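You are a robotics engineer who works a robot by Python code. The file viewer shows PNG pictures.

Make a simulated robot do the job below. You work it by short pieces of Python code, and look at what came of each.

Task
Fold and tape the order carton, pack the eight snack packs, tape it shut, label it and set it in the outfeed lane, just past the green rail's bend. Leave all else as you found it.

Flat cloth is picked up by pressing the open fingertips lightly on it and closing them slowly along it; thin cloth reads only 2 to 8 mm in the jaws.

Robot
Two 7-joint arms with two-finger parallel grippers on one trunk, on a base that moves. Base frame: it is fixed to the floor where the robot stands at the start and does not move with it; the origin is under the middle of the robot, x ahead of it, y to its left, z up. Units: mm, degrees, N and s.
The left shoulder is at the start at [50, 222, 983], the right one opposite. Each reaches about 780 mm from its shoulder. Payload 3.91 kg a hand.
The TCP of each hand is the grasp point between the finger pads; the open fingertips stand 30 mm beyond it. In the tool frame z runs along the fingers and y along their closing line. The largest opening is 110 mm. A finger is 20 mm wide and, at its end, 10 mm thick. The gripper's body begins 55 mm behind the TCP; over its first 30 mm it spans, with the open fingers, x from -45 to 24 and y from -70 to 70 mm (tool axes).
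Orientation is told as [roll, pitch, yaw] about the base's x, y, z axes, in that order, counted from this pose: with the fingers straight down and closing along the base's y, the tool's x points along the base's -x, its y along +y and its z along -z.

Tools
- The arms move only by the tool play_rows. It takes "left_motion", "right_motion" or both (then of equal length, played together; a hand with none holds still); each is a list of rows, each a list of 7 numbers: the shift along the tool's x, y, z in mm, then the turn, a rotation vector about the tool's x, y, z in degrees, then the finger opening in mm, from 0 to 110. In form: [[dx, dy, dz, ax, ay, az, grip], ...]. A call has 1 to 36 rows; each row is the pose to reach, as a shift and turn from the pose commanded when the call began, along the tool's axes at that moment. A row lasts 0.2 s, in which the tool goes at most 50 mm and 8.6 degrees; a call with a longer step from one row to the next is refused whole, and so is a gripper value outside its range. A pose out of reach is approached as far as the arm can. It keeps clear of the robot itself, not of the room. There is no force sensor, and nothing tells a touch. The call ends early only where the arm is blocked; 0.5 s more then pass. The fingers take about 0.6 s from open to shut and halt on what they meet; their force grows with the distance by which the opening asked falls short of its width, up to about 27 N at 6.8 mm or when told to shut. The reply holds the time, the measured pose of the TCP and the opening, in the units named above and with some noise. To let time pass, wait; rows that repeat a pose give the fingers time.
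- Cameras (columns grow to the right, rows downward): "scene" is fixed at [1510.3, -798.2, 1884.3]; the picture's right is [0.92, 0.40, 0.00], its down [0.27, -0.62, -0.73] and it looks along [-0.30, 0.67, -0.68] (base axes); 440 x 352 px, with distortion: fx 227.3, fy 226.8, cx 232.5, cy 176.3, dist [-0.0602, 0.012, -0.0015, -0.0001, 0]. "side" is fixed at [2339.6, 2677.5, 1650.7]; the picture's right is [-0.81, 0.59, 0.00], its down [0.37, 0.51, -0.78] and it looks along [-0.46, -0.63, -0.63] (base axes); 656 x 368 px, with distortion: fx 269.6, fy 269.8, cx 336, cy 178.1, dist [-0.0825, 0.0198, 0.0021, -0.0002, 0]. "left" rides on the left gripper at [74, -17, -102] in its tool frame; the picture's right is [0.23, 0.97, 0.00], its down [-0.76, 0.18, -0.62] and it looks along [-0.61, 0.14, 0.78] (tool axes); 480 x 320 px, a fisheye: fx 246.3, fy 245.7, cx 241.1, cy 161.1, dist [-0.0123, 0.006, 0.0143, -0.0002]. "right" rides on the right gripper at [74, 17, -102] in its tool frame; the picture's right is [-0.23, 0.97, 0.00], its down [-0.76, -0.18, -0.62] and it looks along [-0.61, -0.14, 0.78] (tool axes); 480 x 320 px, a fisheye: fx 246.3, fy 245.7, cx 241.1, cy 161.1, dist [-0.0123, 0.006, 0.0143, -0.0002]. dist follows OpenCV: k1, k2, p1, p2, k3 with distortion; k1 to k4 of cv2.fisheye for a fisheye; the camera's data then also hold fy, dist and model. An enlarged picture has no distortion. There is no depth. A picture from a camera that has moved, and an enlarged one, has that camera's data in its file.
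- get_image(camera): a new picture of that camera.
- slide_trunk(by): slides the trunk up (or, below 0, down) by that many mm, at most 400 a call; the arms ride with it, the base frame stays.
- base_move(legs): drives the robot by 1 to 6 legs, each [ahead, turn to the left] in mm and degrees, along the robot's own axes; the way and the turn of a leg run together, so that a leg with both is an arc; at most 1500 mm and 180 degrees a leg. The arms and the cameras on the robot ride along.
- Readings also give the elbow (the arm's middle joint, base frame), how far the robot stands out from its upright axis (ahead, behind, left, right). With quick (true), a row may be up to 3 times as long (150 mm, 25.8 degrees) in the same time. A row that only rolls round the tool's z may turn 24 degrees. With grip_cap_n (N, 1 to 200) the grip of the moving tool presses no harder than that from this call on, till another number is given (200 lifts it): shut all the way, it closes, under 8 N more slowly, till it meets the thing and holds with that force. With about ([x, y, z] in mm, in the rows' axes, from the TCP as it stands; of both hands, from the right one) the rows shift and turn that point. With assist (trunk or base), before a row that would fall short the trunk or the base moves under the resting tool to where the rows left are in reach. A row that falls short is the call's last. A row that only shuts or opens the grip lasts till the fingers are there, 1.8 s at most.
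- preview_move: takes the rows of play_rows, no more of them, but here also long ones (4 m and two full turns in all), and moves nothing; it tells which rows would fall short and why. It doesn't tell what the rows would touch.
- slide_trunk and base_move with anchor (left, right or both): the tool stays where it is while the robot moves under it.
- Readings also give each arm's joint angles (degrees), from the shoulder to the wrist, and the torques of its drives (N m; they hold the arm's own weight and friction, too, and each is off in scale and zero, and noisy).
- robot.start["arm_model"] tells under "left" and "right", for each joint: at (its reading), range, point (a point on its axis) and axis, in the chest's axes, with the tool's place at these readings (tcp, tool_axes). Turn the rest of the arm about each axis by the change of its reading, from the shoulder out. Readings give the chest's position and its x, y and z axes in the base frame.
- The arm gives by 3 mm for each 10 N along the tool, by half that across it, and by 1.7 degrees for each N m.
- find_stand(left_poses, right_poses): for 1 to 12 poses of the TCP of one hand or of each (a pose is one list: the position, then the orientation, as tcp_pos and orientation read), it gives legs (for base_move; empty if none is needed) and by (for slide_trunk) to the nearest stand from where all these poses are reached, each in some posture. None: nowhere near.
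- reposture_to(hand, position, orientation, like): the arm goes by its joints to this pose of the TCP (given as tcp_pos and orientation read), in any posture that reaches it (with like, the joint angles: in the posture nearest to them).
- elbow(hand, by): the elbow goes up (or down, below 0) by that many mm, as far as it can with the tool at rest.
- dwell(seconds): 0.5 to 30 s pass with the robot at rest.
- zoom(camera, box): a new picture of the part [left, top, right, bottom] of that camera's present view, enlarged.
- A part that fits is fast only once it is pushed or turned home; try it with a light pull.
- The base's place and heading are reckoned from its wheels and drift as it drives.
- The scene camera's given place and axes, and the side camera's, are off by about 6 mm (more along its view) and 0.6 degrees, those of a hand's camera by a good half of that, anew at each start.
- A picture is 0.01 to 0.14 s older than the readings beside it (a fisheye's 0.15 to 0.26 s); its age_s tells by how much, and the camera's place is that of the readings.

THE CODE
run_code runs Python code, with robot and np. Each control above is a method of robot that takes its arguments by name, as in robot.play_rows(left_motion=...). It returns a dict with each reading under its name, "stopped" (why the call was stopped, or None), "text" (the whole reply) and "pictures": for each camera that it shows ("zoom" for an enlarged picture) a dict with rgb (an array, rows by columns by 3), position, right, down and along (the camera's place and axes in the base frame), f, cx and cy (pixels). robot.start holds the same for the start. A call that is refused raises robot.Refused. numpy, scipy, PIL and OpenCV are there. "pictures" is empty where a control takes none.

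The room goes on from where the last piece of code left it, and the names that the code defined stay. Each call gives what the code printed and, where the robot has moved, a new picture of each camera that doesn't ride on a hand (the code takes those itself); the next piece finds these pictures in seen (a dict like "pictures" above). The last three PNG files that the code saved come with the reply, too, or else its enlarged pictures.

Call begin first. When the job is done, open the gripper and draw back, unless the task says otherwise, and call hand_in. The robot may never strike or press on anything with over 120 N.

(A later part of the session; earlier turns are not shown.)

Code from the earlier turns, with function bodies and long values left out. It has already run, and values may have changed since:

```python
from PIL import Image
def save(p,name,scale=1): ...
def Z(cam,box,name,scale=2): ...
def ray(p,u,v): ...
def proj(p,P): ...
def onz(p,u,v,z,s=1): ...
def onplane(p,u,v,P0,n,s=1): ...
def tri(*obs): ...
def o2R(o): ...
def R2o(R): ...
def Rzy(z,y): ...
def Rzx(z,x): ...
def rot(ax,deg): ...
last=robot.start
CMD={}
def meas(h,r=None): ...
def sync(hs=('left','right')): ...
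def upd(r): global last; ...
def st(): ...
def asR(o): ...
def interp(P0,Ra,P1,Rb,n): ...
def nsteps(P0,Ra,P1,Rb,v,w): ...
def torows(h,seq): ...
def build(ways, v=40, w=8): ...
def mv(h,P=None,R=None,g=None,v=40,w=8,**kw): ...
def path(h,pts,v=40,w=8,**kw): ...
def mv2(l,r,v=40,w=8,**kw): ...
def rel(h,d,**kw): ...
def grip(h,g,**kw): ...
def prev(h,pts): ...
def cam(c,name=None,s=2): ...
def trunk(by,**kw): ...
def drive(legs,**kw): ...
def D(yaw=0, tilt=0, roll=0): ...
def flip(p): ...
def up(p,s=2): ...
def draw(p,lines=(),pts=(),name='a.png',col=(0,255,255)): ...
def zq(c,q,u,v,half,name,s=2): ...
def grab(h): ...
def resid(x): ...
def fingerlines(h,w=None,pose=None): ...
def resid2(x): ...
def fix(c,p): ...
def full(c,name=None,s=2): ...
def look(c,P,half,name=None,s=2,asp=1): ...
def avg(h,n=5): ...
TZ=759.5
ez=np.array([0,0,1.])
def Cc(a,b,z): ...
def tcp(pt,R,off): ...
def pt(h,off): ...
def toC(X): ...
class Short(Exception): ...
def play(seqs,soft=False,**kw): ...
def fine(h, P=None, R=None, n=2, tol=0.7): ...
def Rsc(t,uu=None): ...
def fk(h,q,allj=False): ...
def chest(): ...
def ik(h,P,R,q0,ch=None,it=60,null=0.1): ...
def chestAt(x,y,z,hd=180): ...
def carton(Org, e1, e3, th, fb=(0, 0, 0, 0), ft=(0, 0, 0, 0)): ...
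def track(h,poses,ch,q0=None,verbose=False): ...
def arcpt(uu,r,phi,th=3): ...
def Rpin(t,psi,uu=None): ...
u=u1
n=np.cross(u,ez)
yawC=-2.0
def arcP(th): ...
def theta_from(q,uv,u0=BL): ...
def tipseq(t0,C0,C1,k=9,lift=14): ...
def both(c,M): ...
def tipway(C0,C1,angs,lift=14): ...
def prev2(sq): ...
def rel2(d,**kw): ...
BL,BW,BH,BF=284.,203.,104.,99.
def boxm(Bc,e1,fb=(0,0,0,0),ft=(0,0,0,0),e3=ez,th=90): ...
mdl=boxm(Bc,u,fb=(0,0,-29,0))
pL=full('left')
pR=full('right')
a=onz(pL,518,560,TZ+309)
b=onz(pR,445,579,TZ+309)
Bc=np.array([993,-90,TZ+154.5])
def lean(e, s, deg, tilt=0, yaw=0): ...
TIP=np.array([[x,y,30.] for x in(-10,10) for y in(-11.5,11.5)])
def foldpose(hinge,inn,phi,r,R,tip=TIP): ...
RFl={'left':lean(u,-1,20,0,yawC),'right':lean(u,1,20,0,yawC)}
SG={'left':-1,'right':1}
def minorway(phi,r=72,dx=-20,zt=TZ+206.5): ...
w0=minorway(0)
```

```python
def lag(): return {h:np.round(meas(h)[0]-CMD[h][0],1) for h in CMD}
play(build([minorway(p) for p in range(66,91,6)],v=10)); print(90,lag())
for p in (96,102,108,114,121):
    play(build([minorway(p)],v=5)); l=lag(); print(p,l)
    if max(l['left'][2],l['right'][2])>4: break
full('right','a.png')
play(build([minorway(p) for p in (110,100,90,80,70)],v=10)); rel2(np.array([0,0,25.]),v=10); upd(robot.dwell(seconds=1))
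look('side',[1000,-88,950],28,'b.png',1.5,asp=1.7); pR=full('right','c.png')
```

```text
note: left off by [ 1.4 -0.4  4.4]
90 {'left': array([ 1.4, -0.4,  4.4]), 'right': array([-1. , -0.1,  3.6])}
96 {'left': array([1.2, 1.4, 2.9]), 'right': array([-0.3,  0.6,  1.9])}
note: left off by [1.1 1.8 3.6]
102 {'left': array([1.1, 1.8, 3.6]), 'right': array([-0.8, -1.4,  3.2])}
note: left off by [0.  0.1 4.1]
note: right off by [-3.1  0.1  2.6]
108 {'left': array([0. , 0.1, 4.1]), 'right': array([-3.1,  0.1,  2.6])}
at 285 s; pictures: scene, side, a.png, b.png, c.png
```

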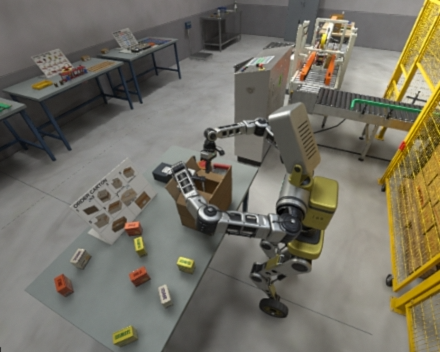

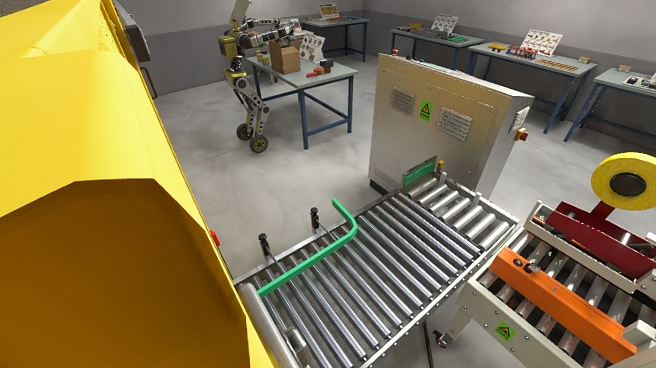

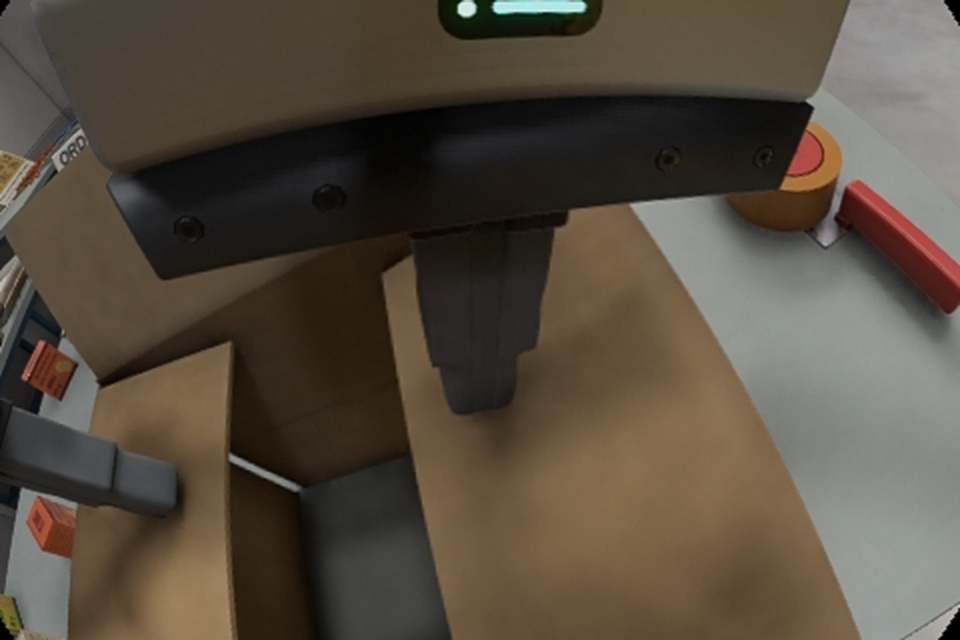

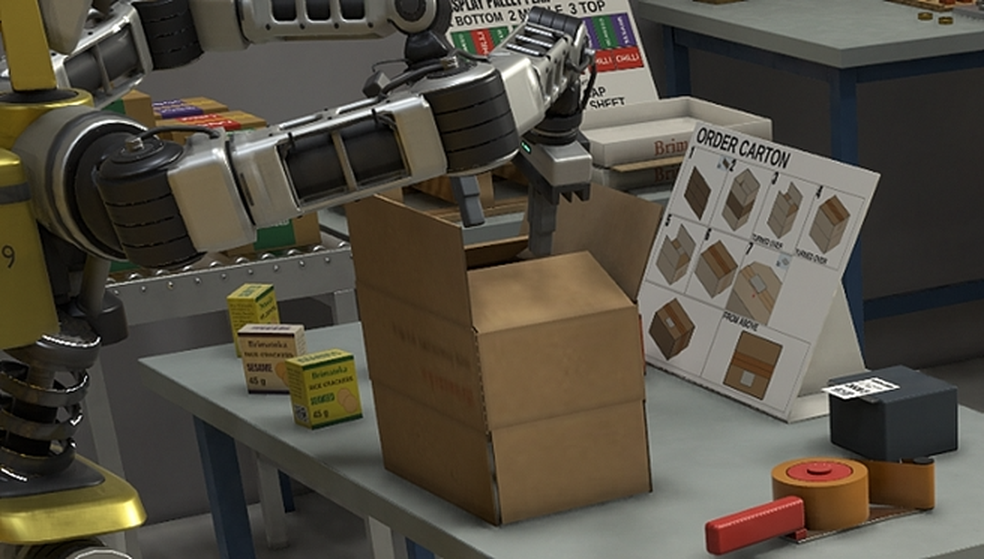

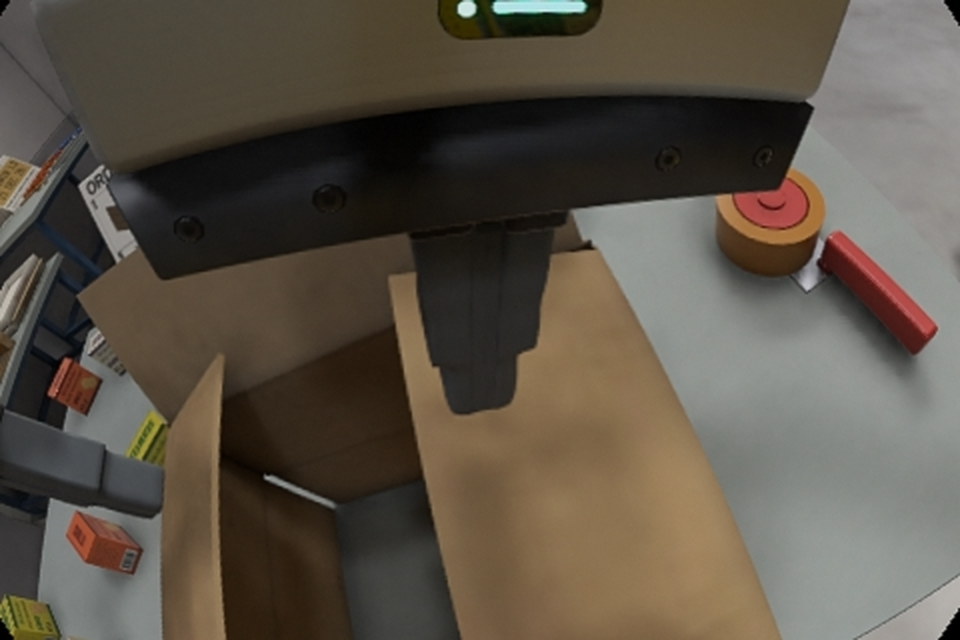

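```python
play(build([minorway(p) for p in (70,80,90,100,108)],v=10)); print(108,lag())
for p in (114,120,127):
    play(build([minorway(p)],v=5)); l=lag(); print(p,l)
    if max(l['left'][2],l['right'][2])>6.5: break
full('right','a.png')
play(build([minorway(p) for p in (120,110,100,90,80,70)],v=10)); rel2(np.array([0,0,25.]),v=10); upd(robot.dwell(seconds=1))
look('side',[1000,-88,950],28,'b.png',1.5,asp=1.7); pR=full('right'); draw(pR,boxm(Bc,u,fb=(0,84,-29,84)),name='c.png')
```

```text
108 {'left': array([ 1.6, -0.8,  1.2]), 'right': array([-1. , -0.2,  1.5])}
114 {'left': array([1.4, 0.3, 2.4]), 'right': array([-0.5, -1.5,  2.9])}
120 {'left': array([ 1.3, -0.1,  3.4]), 'right': array([-1.1,  0.1,  0.7])}
note: right off by [-2.6 -1.   3.3]
127 {'left': array([ 1.9, -0. ,  2.3]), 'right': array([-2.6, -1. ,  3.3])}
at 294 s; pictures: scene, side, a.png, b.png, c.png
```

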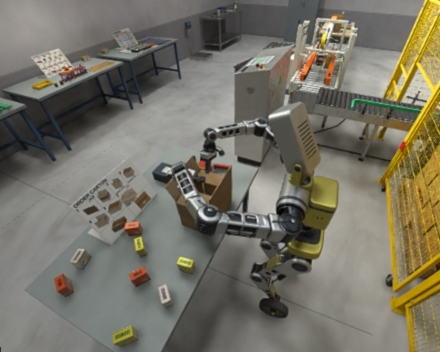

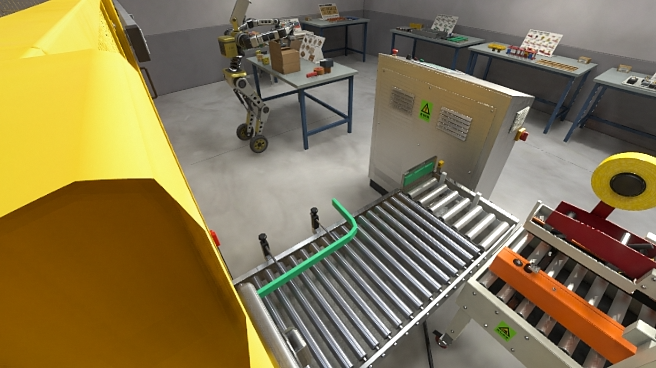

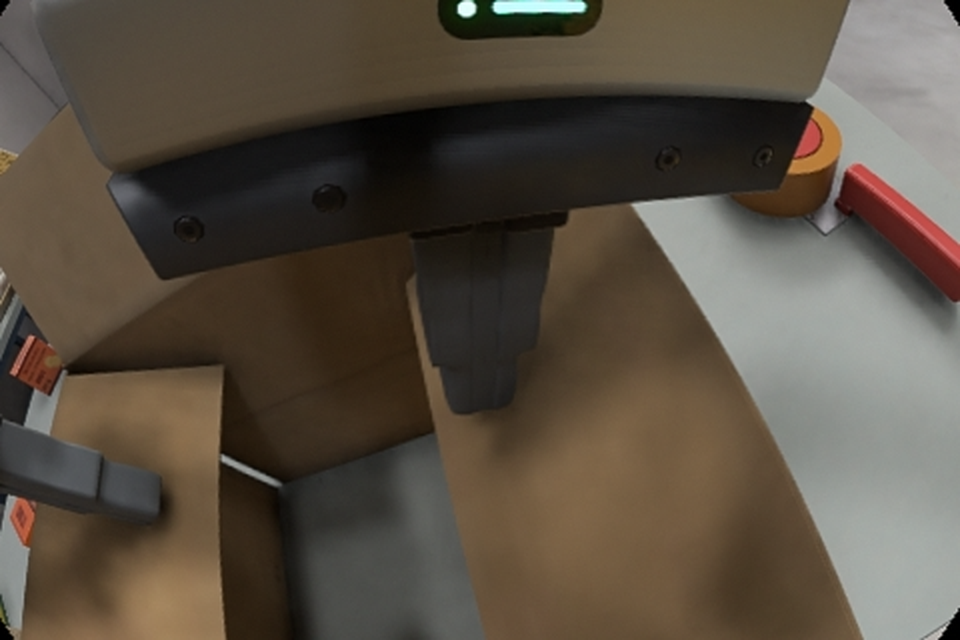

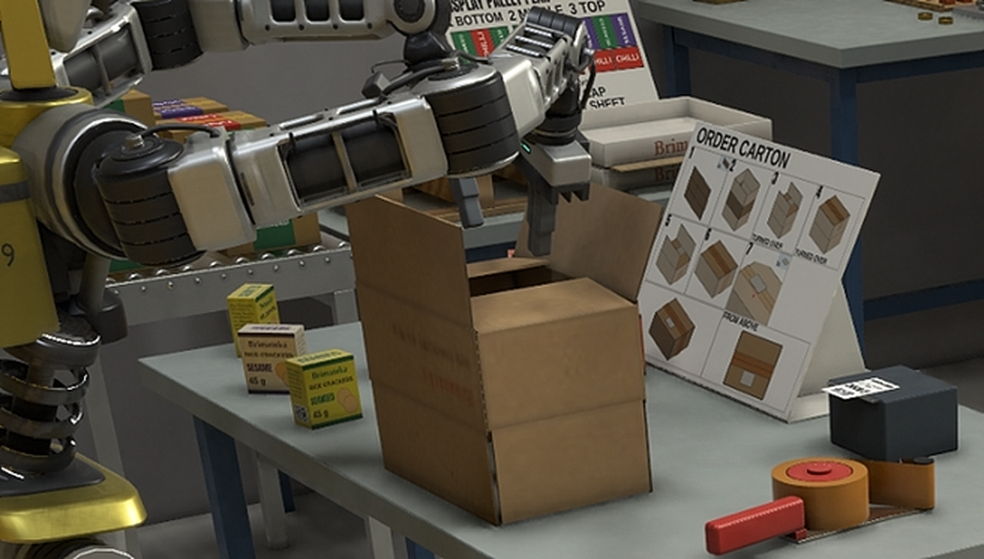

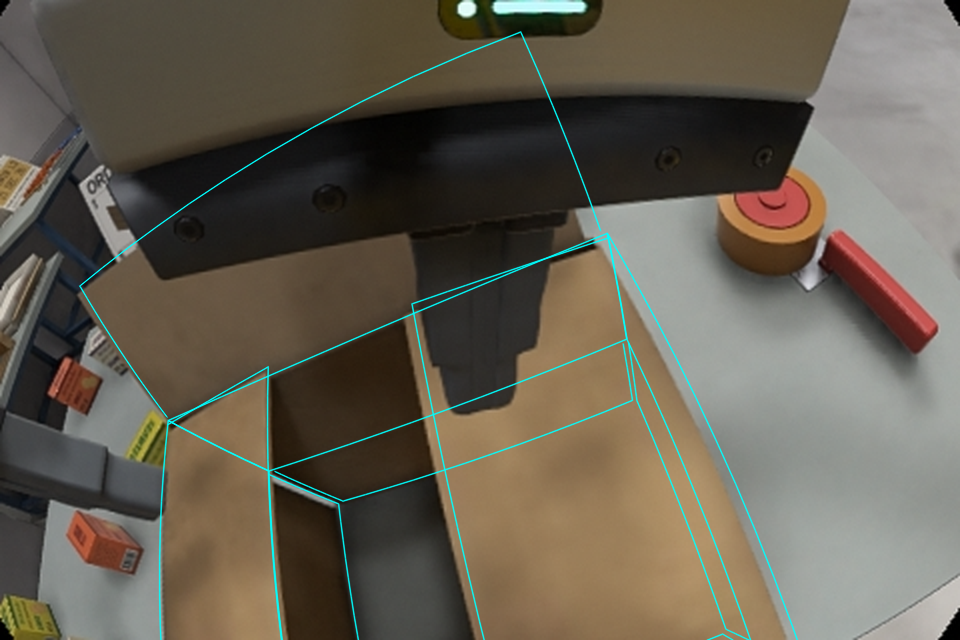

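```python
rel2(np.array([0,0,85.]))
mv('left',[1080,-400,1130],D(0,0),110)
Rq=D(yawC-90,0); Pq=Bc+101.5*n; Pq[2]=TZ+300
mv('right',Pq+[0,0,75],Rq,50); st()
q=full('right'); draw(q,boxm(Bc,u,fb=(0,84,-29,84)),[Pq],name='a.png')
def yawway(h,P,R,c0,c1,deg,k=12):
    return [{h:(c0+(c1-c0)*min(1,1.5*f)+rot(ez,deg*f)@(P-c0),rot(ez,deg*f)@R)} for f in np.linspace(0,1,k+1)[1:]]
B1=np.array([970,-88,Bc[2]])
print(track('right',[(Pq,Rq)]+[w['right'] for w in yawway('right',Pq,Rq,Bc,B1,90,4)],chest(),verbose=True)[0])
```

```text
note: left off by [ 1.9 -1.4  3.8]
left [1081.7 -401.  1133.9] [   0.2    0.  -179.9] w 109.9 q [ 125.6   56.5 -104.3   93.8  110.3 -104.4   36.7] elb [1315.2 -551.  1247.4]
right [1093.2  -92.8 1134.7] [ 0.1  0.1 87.9] w 49.9 q [ 129.4   10.3 -107.9   83.4  129.5  -86.6  158.5] elb [1221.2  165.1 1326.8]
t 299.9 base [1509.9, -87.8, -179.2] chest [1509.2, -88.6, 1144.9] trunk [-388.0, 95.0] out [479.0, 293.0, 526.0, 322.0]
[ 125.   10. -114.   91.  126.  -76.  161.] 0.0 11 [1209.  164. 1310.]
[ 119.   19. -107.   93.  117.  -83.  138.] 0.0 32 [1200.  207. 1278.]
[ 113.   23. -102.   89.  111.  -88.  110.] 0.0 27 [1196.  230. 1253.]
[ 110.   24. -101.   80.  109.  -91.   80.] 0.0 24 [1191.  231. 1239.]
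[ 108.   20. -100.   68.  107.  -93.   50.] 0.0 22 [1182.  213. 1230.]
[ 0.  10.7]
at 300 s; pictures: scene, side, a.png
```

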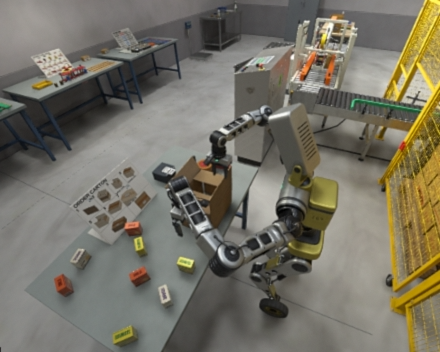

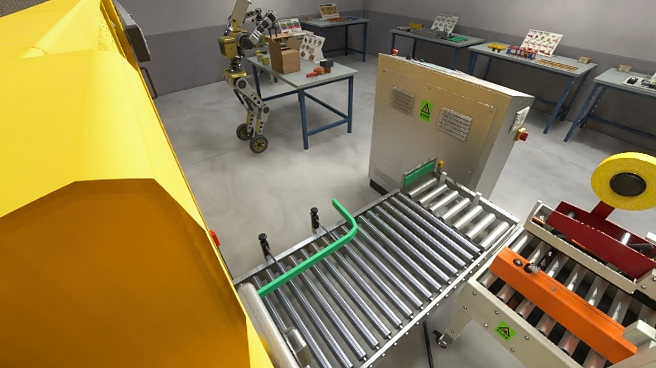

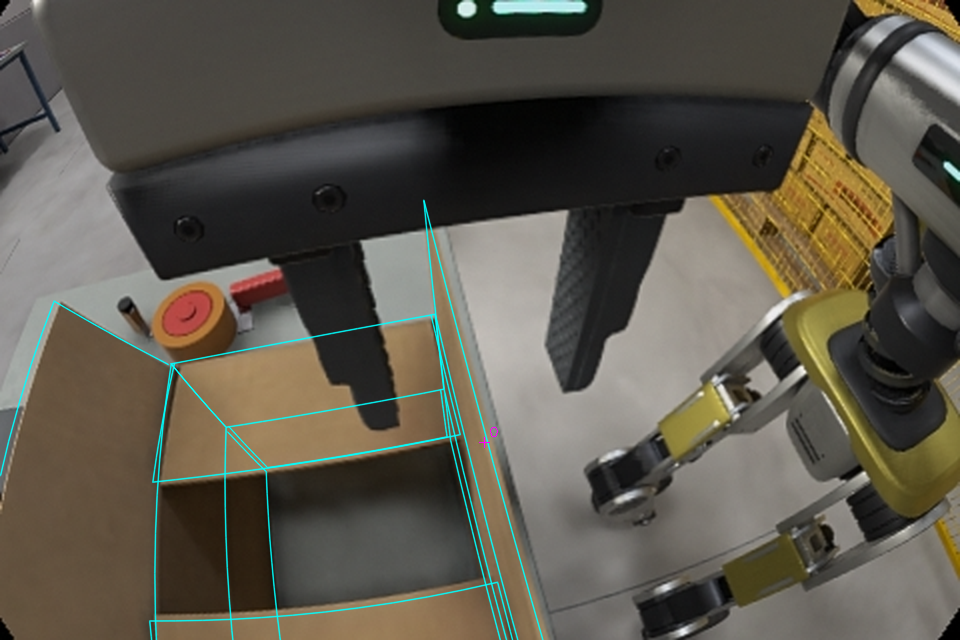

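```python
Pq=Pq+[1.5,0,0]
mv('right',Pq,v=15); grip('right',0)
play(build(yawway('right',Pq+[0,0,1],Rq,Bc,B1,90,18),v=20,w=5.1)); upd(robot.dwell(seconds=.5))
grip('right',40); rel('right',[0,0,60],v=20)
Bc=B1.copy(); e1=rot(ez,90)@u; print(e1)
mv2(([1080,-200,1160],D(0,-5),110),([1080,30,1160],D(0,-5),110)); upd(robot.dwell(seconds=.7)); st()
mdl=boxm(Bc,e1,fb=(0,86,-29,86))
pL=full('left'); draw(pL,mdl,name='a.png'); pR=full('right'); draw(pR,mdl,name='b.png')
```

```text
right width 2.9
right width 39.7
[-1.  0.  0.]
left [1079.7 -201.2 1160.6] [   0.2    5.2 -179.8] w 109.9 q [ 124.5   26.  -101.    84.1  124.5 -101.    57.2] elb [1233.7 -428.  1298.2]
right [1079.2   29.4 1160.2] [   0.     5.1 -179.9] w 109.7 q [ 123.4   29.4  -99.    86.2  122.9 -102.3   58.4] elb [1225.8  258.9 1291.5]
t 311.5 base [1509.9, -87.8, -179.2] chest [1508.4, -88.2, 1145.7] trunk [-388.0, 95.0] out [498.0, 293.0, 402.0, 418.0]
at 312 s; pictures: scene, side, a.png, b.png
```

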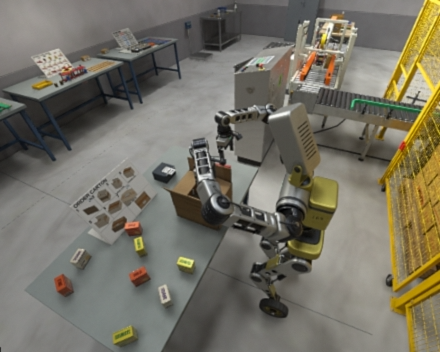

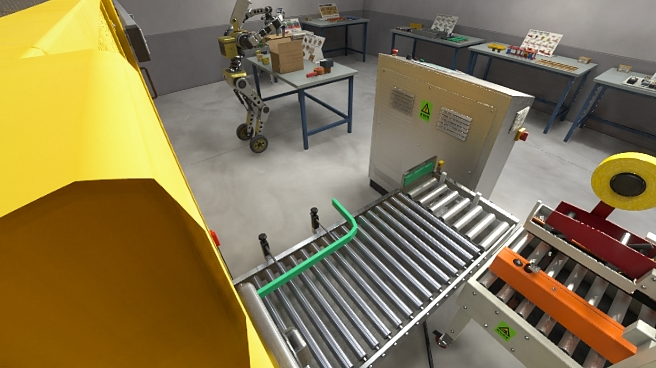

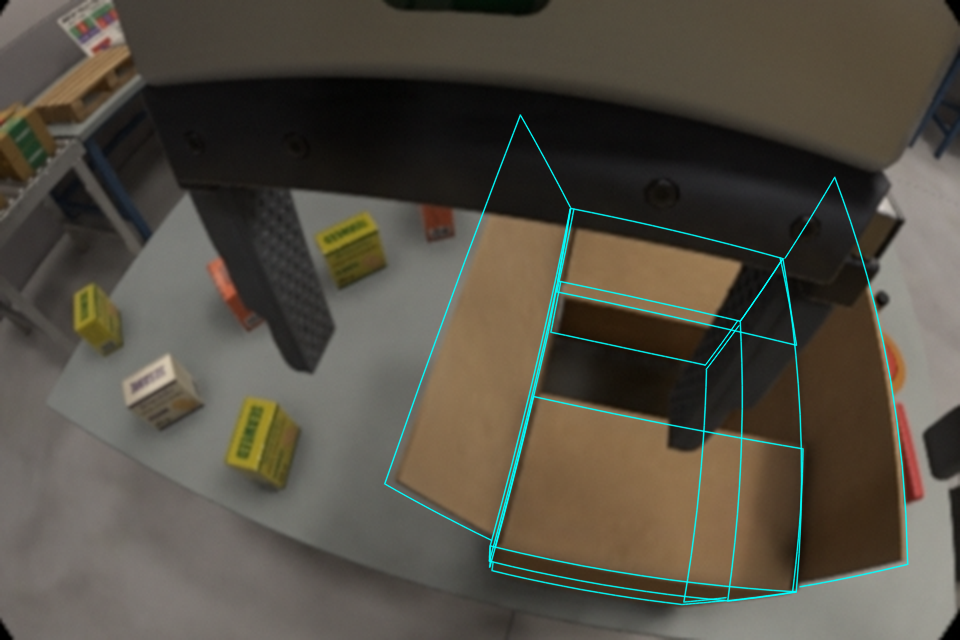

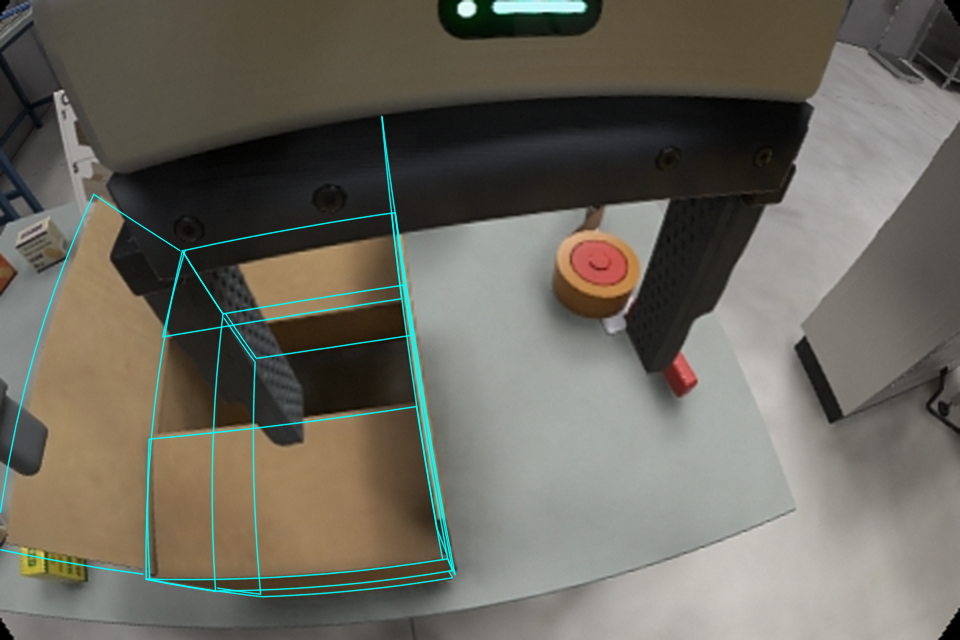

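```python
Bc=np.array([969.5,-87,TZ+154.5])
RFl={'left':lean(u,-1,35,0,yawC),'right':lean(u,1,35,0,yawC)}
def majorway(pl,pr,r=62,dx=10,zt=TZ+209.5):
    w={}
    for h,s in SG.items():
        hg=Bc+s*101.5*u+dx*n; hg[2]=zt; w[h]=(foldpose(hg,-s*u,pl if h=='left' else pr,r,RFl[h]),RFl[h],0)
    return w
w0=majorway(-27,0)
mv2(*[(w0[h][0]+SG[h]*u*65+[0,0,85],RFl[h],0) for h in('left','right')])
mv2(*[(w0[h][0]+SG[h]*u*16,) for h in('left','right')],v=20)
play(build([majorway(p-27,p) for p in range(0,61,6)],v=10)); print(lag())
look('side',[970,-88,950],28,'b.png',1.5,asp=1.7); look('scene',[970,-88,950],55,'c.png',2,asp=1.25); full('right','a.png')
```

```text
MSG: stopped in row 12 (right hand): the arm was blocked; the commanded pose is now the measured one
STOPPED: stopped in row 12 (right hand): the arm was blocked; the commanded pose is now the measured one
left [ 970.  -206.5 1050.4] [-31.2   0.  179.3] w 0.0 q [100.6  34.  -95.9  72.6 123.8 -74.4  33.7] elb [1212.7 -460.9 1195.5]
right [ 975.7    1.8 1052. ] [ 34.6  -0.2 177.4] w 0.1 q [ 99.7  36.6 -94.6  78.7 122.7 -68.4  41.1] elb [1206.7  288.8 1191.1]
t 318.2 base [1509.7, -87.8, -179.2] chest [1508.8, -88.4, 1149.9] trunk [-393.0, 89.0] out [589.0, 293.0, 438.0, 448.0]
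Traceback (most recent call last):
  File "code65", line 12, in <module>
    play(build([majorway(p-27,p) for p in range(0,61,6)],v=10)); print(lag())
    ~~~~^^^^^^^^^^^^^^^^^^^^^^^^^^^^^^^^^^^^^^^^^^^^^^^^^^^^^^^
  File "code25", line 6, in play
    if not ok and not soft: st(); raise Short()
                                  ^^^^^^^^^^^^^
Short
at 318 s; pictures: scene, side
```

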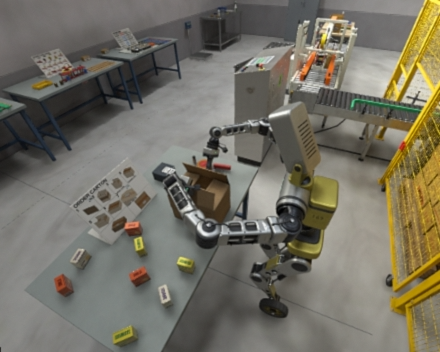

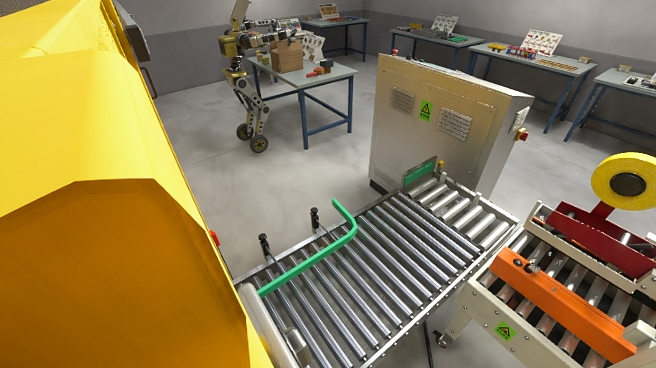

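```python
print(last['text'])
look('side',[970,-88,950],28,'b.png',1.5,asp=1.7); look('scene',[970,-88,950],55,'c.png',2,asp=1.25); a=full('right'); b=full('left'); Image.fromarray(np.vstack([a['rgb'],b['rgb']])).save('a.png')
```

```text
t: 318.2
left_tcp_pos: [970.0, -206.5, 1050.4]
left_orientation: [-31.2, 0.0, 179.3]
left_width: 0.0
left_joint angles: [100.6, 34.0, -95.9, 72.6, 123.8, -74.4, 33.7]
left_joint torques: [12.37, -4.97, 6.78, 1.17, 1.49, 0.72, 0.14]
left_elbow: [1212.7, -460.9, 1195.5]
right_tcp_pos: [975.7, 1.8, 1052.0]
right_orientation: [34.6, -0.2, 177.4]
right_width: 0.1
right_joint angles: [99.7, 36.6, -94.6, 78.7, 122.7, -68.4, 41.1]
right_joint torques: [11.39, -3.75, 5.99, 1.56, 1.06, 0.99, -0.06]
right_elbow: [1206.7, 288.8, 1191.1]
left joints allow a turn about the tool's z of: [210.0, -150.0]
right joints allow a turn about the tool's z of: [150.0, -220.0]
trunk travel left (down, up): [-393.0, 89.0]
robot x, y, heading: [1509.7, -87.8, -179.2]
stands out: [589.0, 293.0, 438.0, 448.0]
chest position: [1508.8, -88.4, 1149.9]
chest axes: [[-0.9999, -0.0138, 0.0007], [0.0138, -0.9999, -0.0002], [0.0007, -0.0002, 1.0]]
stopped in row 12 (right hand): the arm was blocked; the commanded pose is now the measured one
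at 318 s; pictures: b.png, c.png, a.png
```

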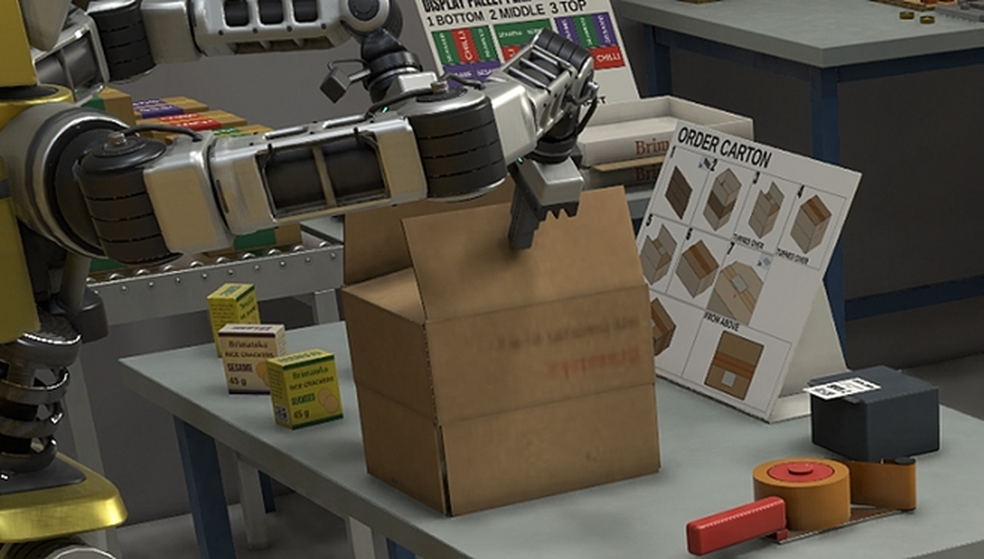

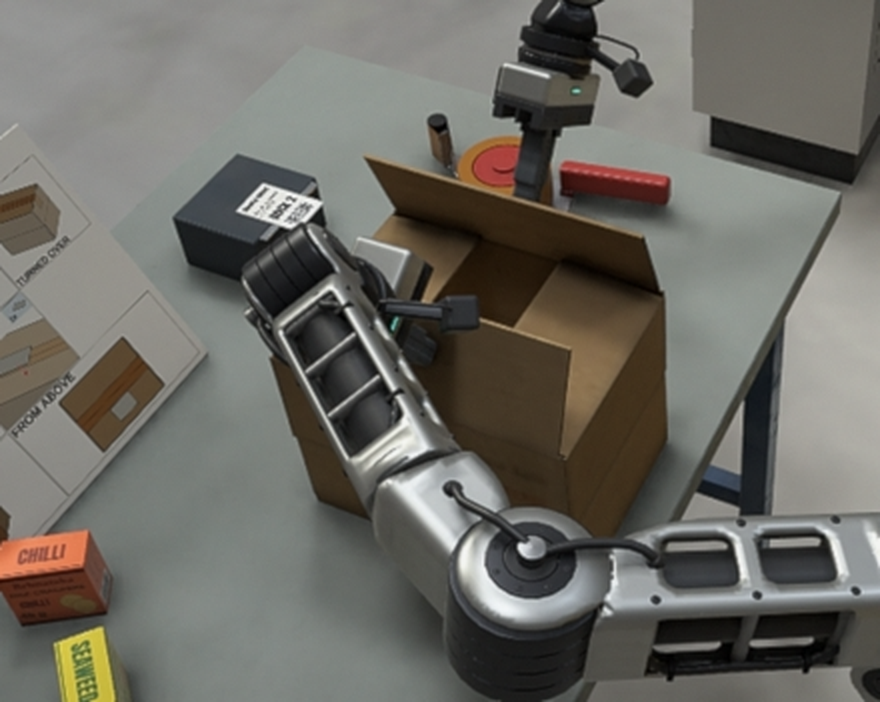

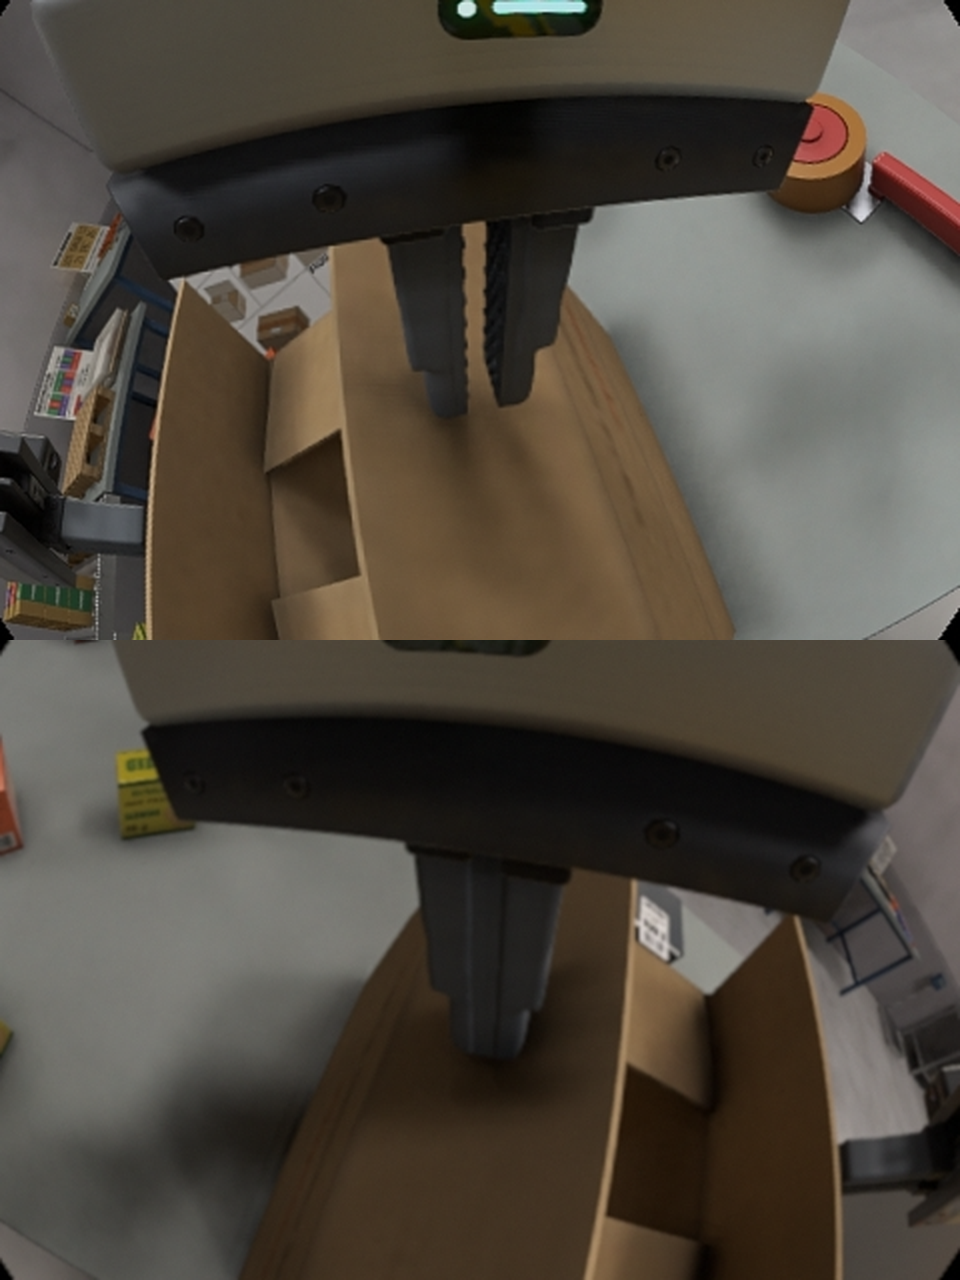

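```python
mv2(*[(CMD[h][0]+SG[h]*u*30+[0,0,0],RFl[h],0) for h in('left','right')],v=8)
mv2(*[(CMD[h][0]+SG[h]*u*20+[0,0,70],) for h in('left','right')],v=20)
mv2(([1080,-200,1160],D(0,-5),110),([1080,30,1160],D(0,-5),110)); upd(robot.dwell(seconds=.7)); st()
mdl=boxm(Bc,e1,fb=(0,86,-15,86))
pL=look('left',Bc+[30,0,50],150); draw(pL,mdl,name='a.png'); pR=look('right',Bc+[30,0,50],150); draw(pR,mdl,name='b.png')
```

```text
note: left off by [ 2.2  2.7 -2.3]
note: right off by [ 0.8 -2.3 -3.8]
note: left off by [ 1.5  3.8 -2.6]
note: right off by [ 1.2 -3.  -3.7]
left [1081.3 -198.5 1157.4] [ -0.4   5.3 179.6] w 109.7 q [ 123.2   26.8 -100.2   85.7  123.8 -100.    57.8] elb [1232.4 -430.2 1299.3]
right [1081.1   28.7 1158. ] [  0.2   5.3 179.8] w 109.9 q [ 122.2   30.1  -98.5   87.7  122.2 -101.5   59.5] elb [1225.2  263.1 1291.1]
t 322.9 base [1509.9, -87.8, -179.2] chest [1508.4, -87.2, 1151.1] trunk [-393.0, 89.0] out [496.0, 293.0, 405.0, 420.0]
at 323 s; pictures: scene, side, a.png, b.png
```

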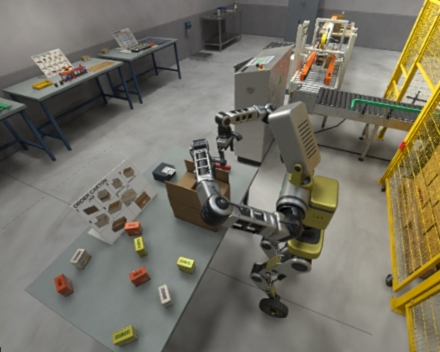

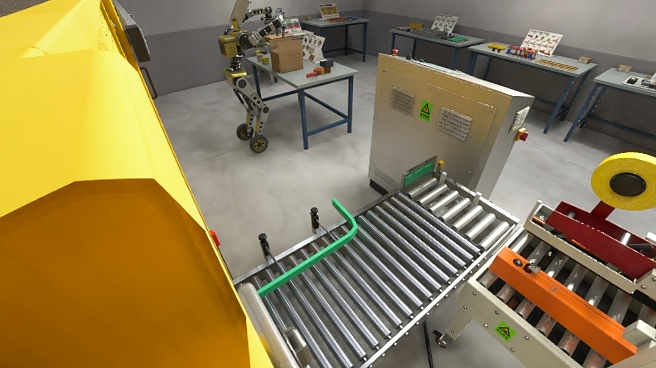

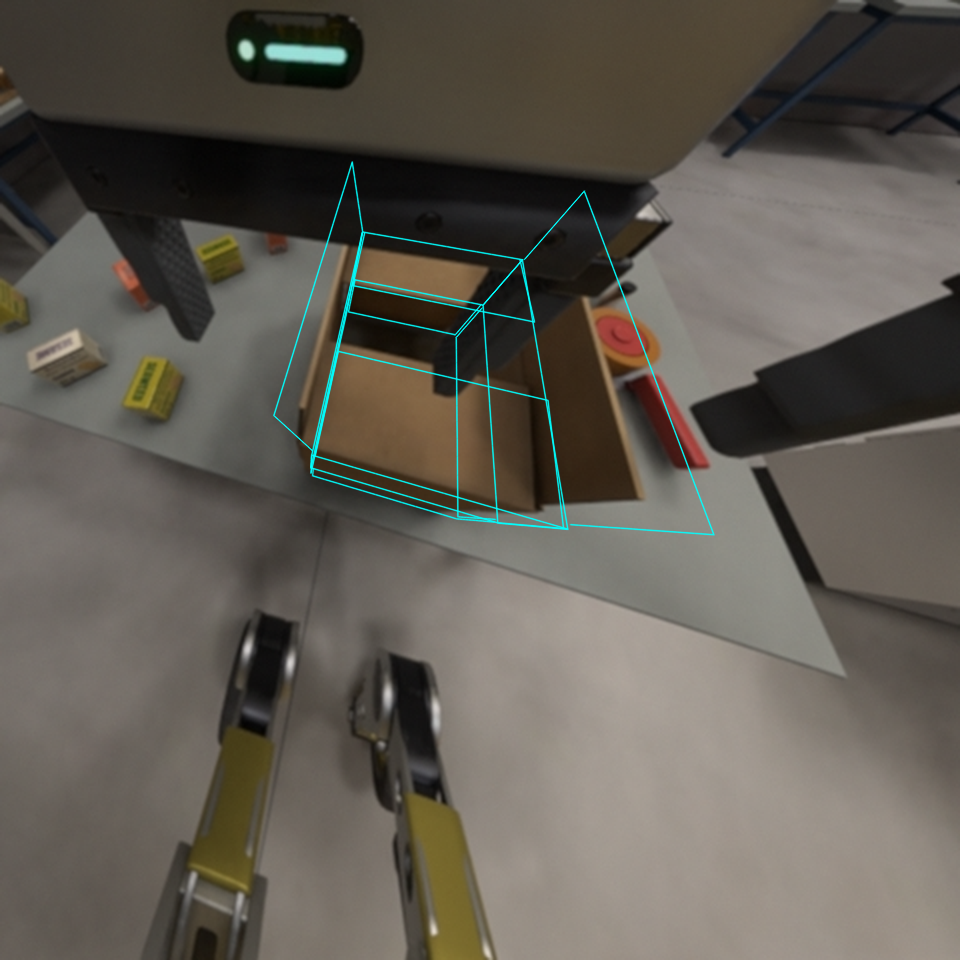

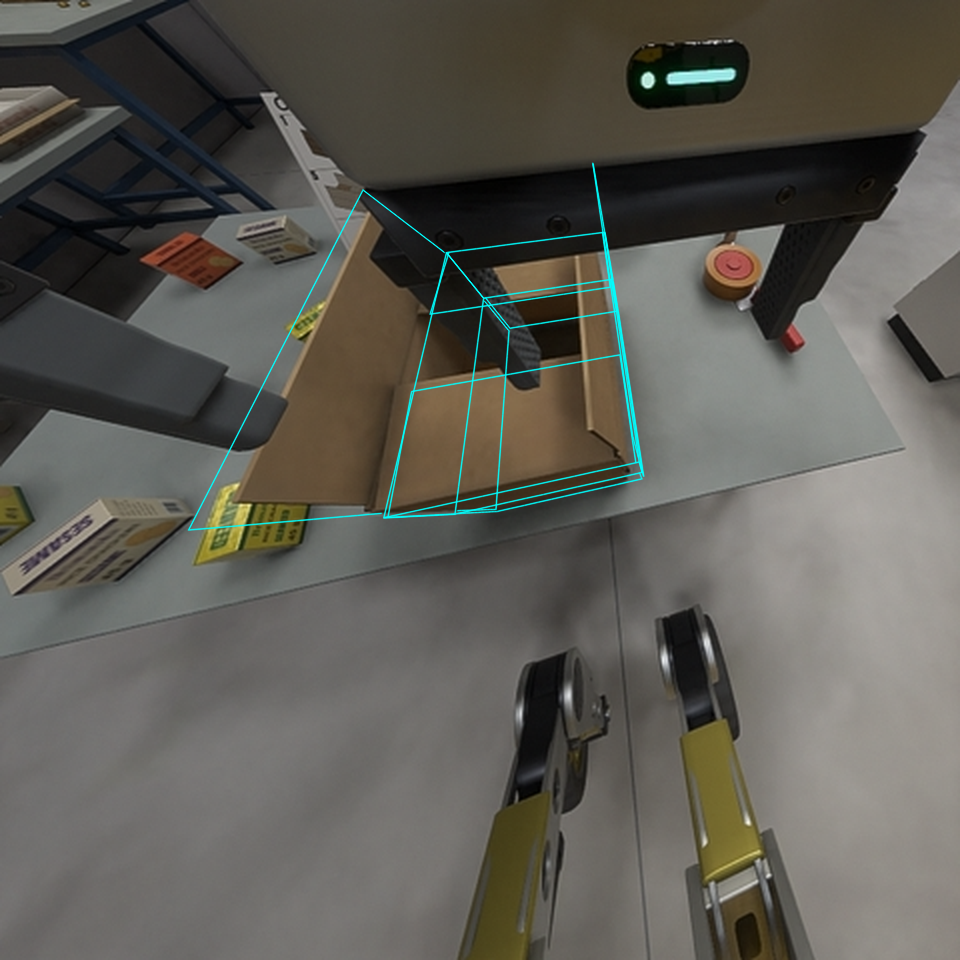

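```python
print(tri((pL,301,456),(pR,371,512)),tri((pL,540,509),(pR,627,463)))
print('flap tips',tri((pL,302,406),(pR,239,499)),tri((pL,641,498),(pR,591,429)))
sync()
p1=look('right',Bc+[142,100,52],30,'a.png'); p2=look('right',Bc+[142,-110,52],30,'b.png'); look('side',[970,-88,950],20,'c.png',1.5,asp=1.7)
```

```text
(array([1106.8, -201.5,  968.8]), [4.4, 4.4]) (array([1108.5,   -1.3,  954. ]), [3.9, 3.9])
flap tips (array([1094.2, -203.2, 1062.6]), [0.0, 0.0]) (array([1101.6,  -14.2, 1062.7]), [0.2, 0.2])
at 323 s; pictures: a.png, b.png, c.png
```

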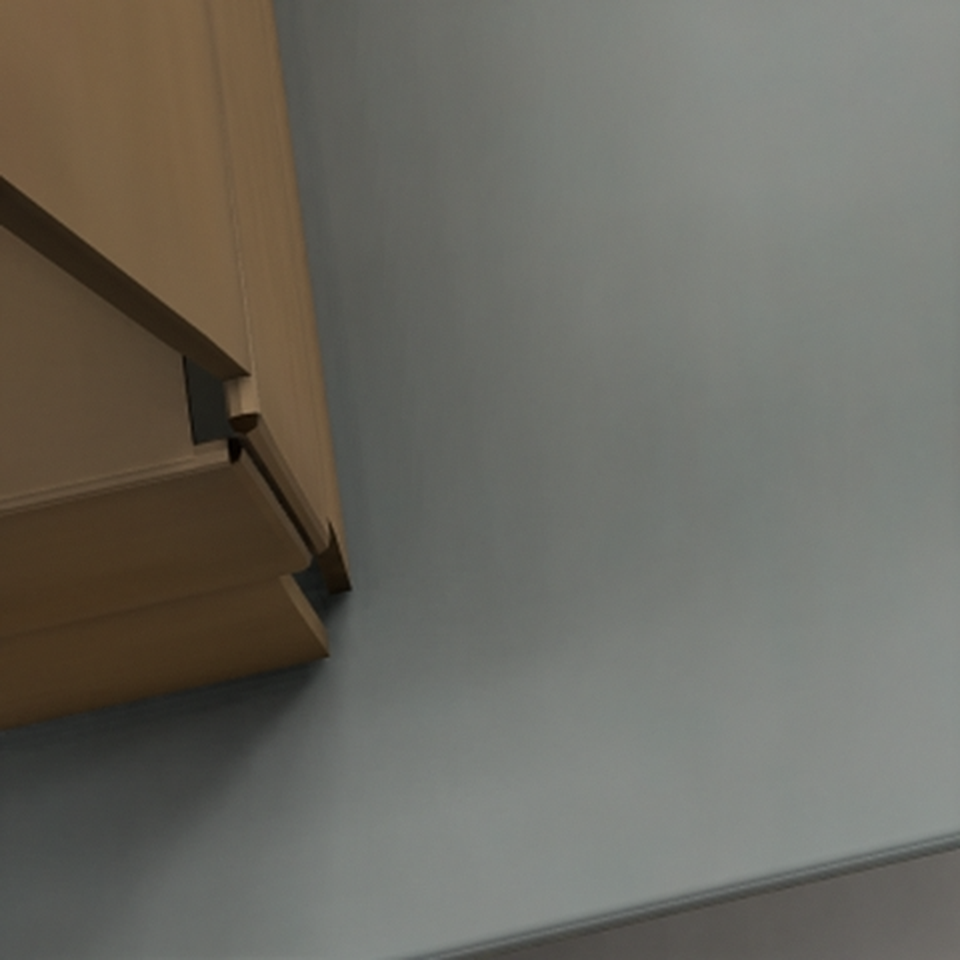

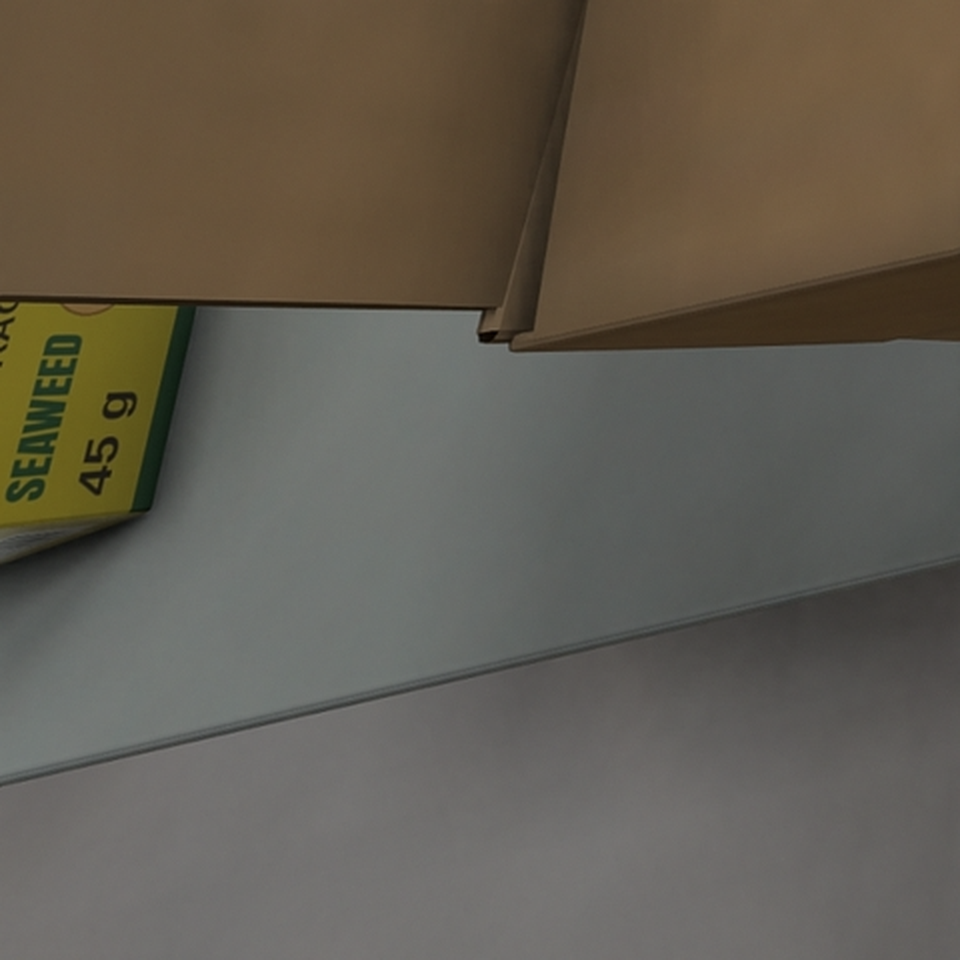

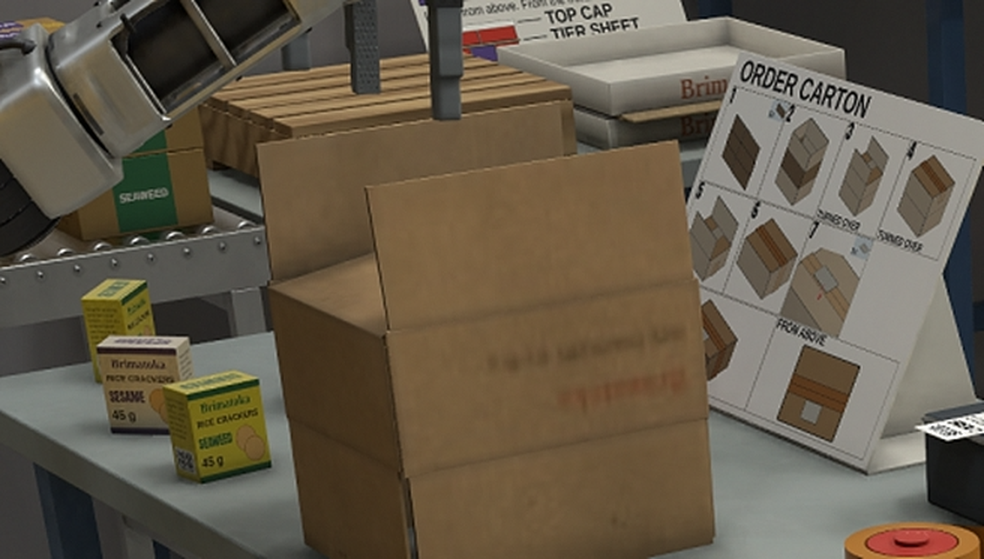

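```python
BH,BF=96.3,100.
a=onz(p1,244,420,TZ+203); b=onz(p2,487,338,TZ+203); print(a,b,np.linalg.norm(a-b))
c=onz(pR,579,256,TZ+303); d=onz(pR,591,429,TZ+303); print(c,d,np.degrees(np.arctan2(c[1]-d[1],d[0]-c[0])))
print('minor tip',onz(p2,578,35,TZ+210), tri((pL,534,386),(pR,581,356)))
BW=202.
Bc=(a+b)/2-n*141; Bc[2]=TZ+151.5; print(Bc)
mdl=boxm(Bc,e1,fb=(8,82,2,82)); draw(pL,mdl,name='a.png'); draw(pR,mdl,name='b.png')
```

```text
[1105.1   -6.9  962.5] [1098.8 -211.1  962.5] 204.32023857292066
[ 958.9   -8.  1062.5] [1101.4  -14.3 1062.5] 2.5138335425267644
minor tip [1058.9 -202.8  969.5] (array([1024. ,  -23.4, 1008. ]), [1.8, 1.8])
[ 961.  -104.1  911. ]
at 323 s; pictures: a.png, b.png
```

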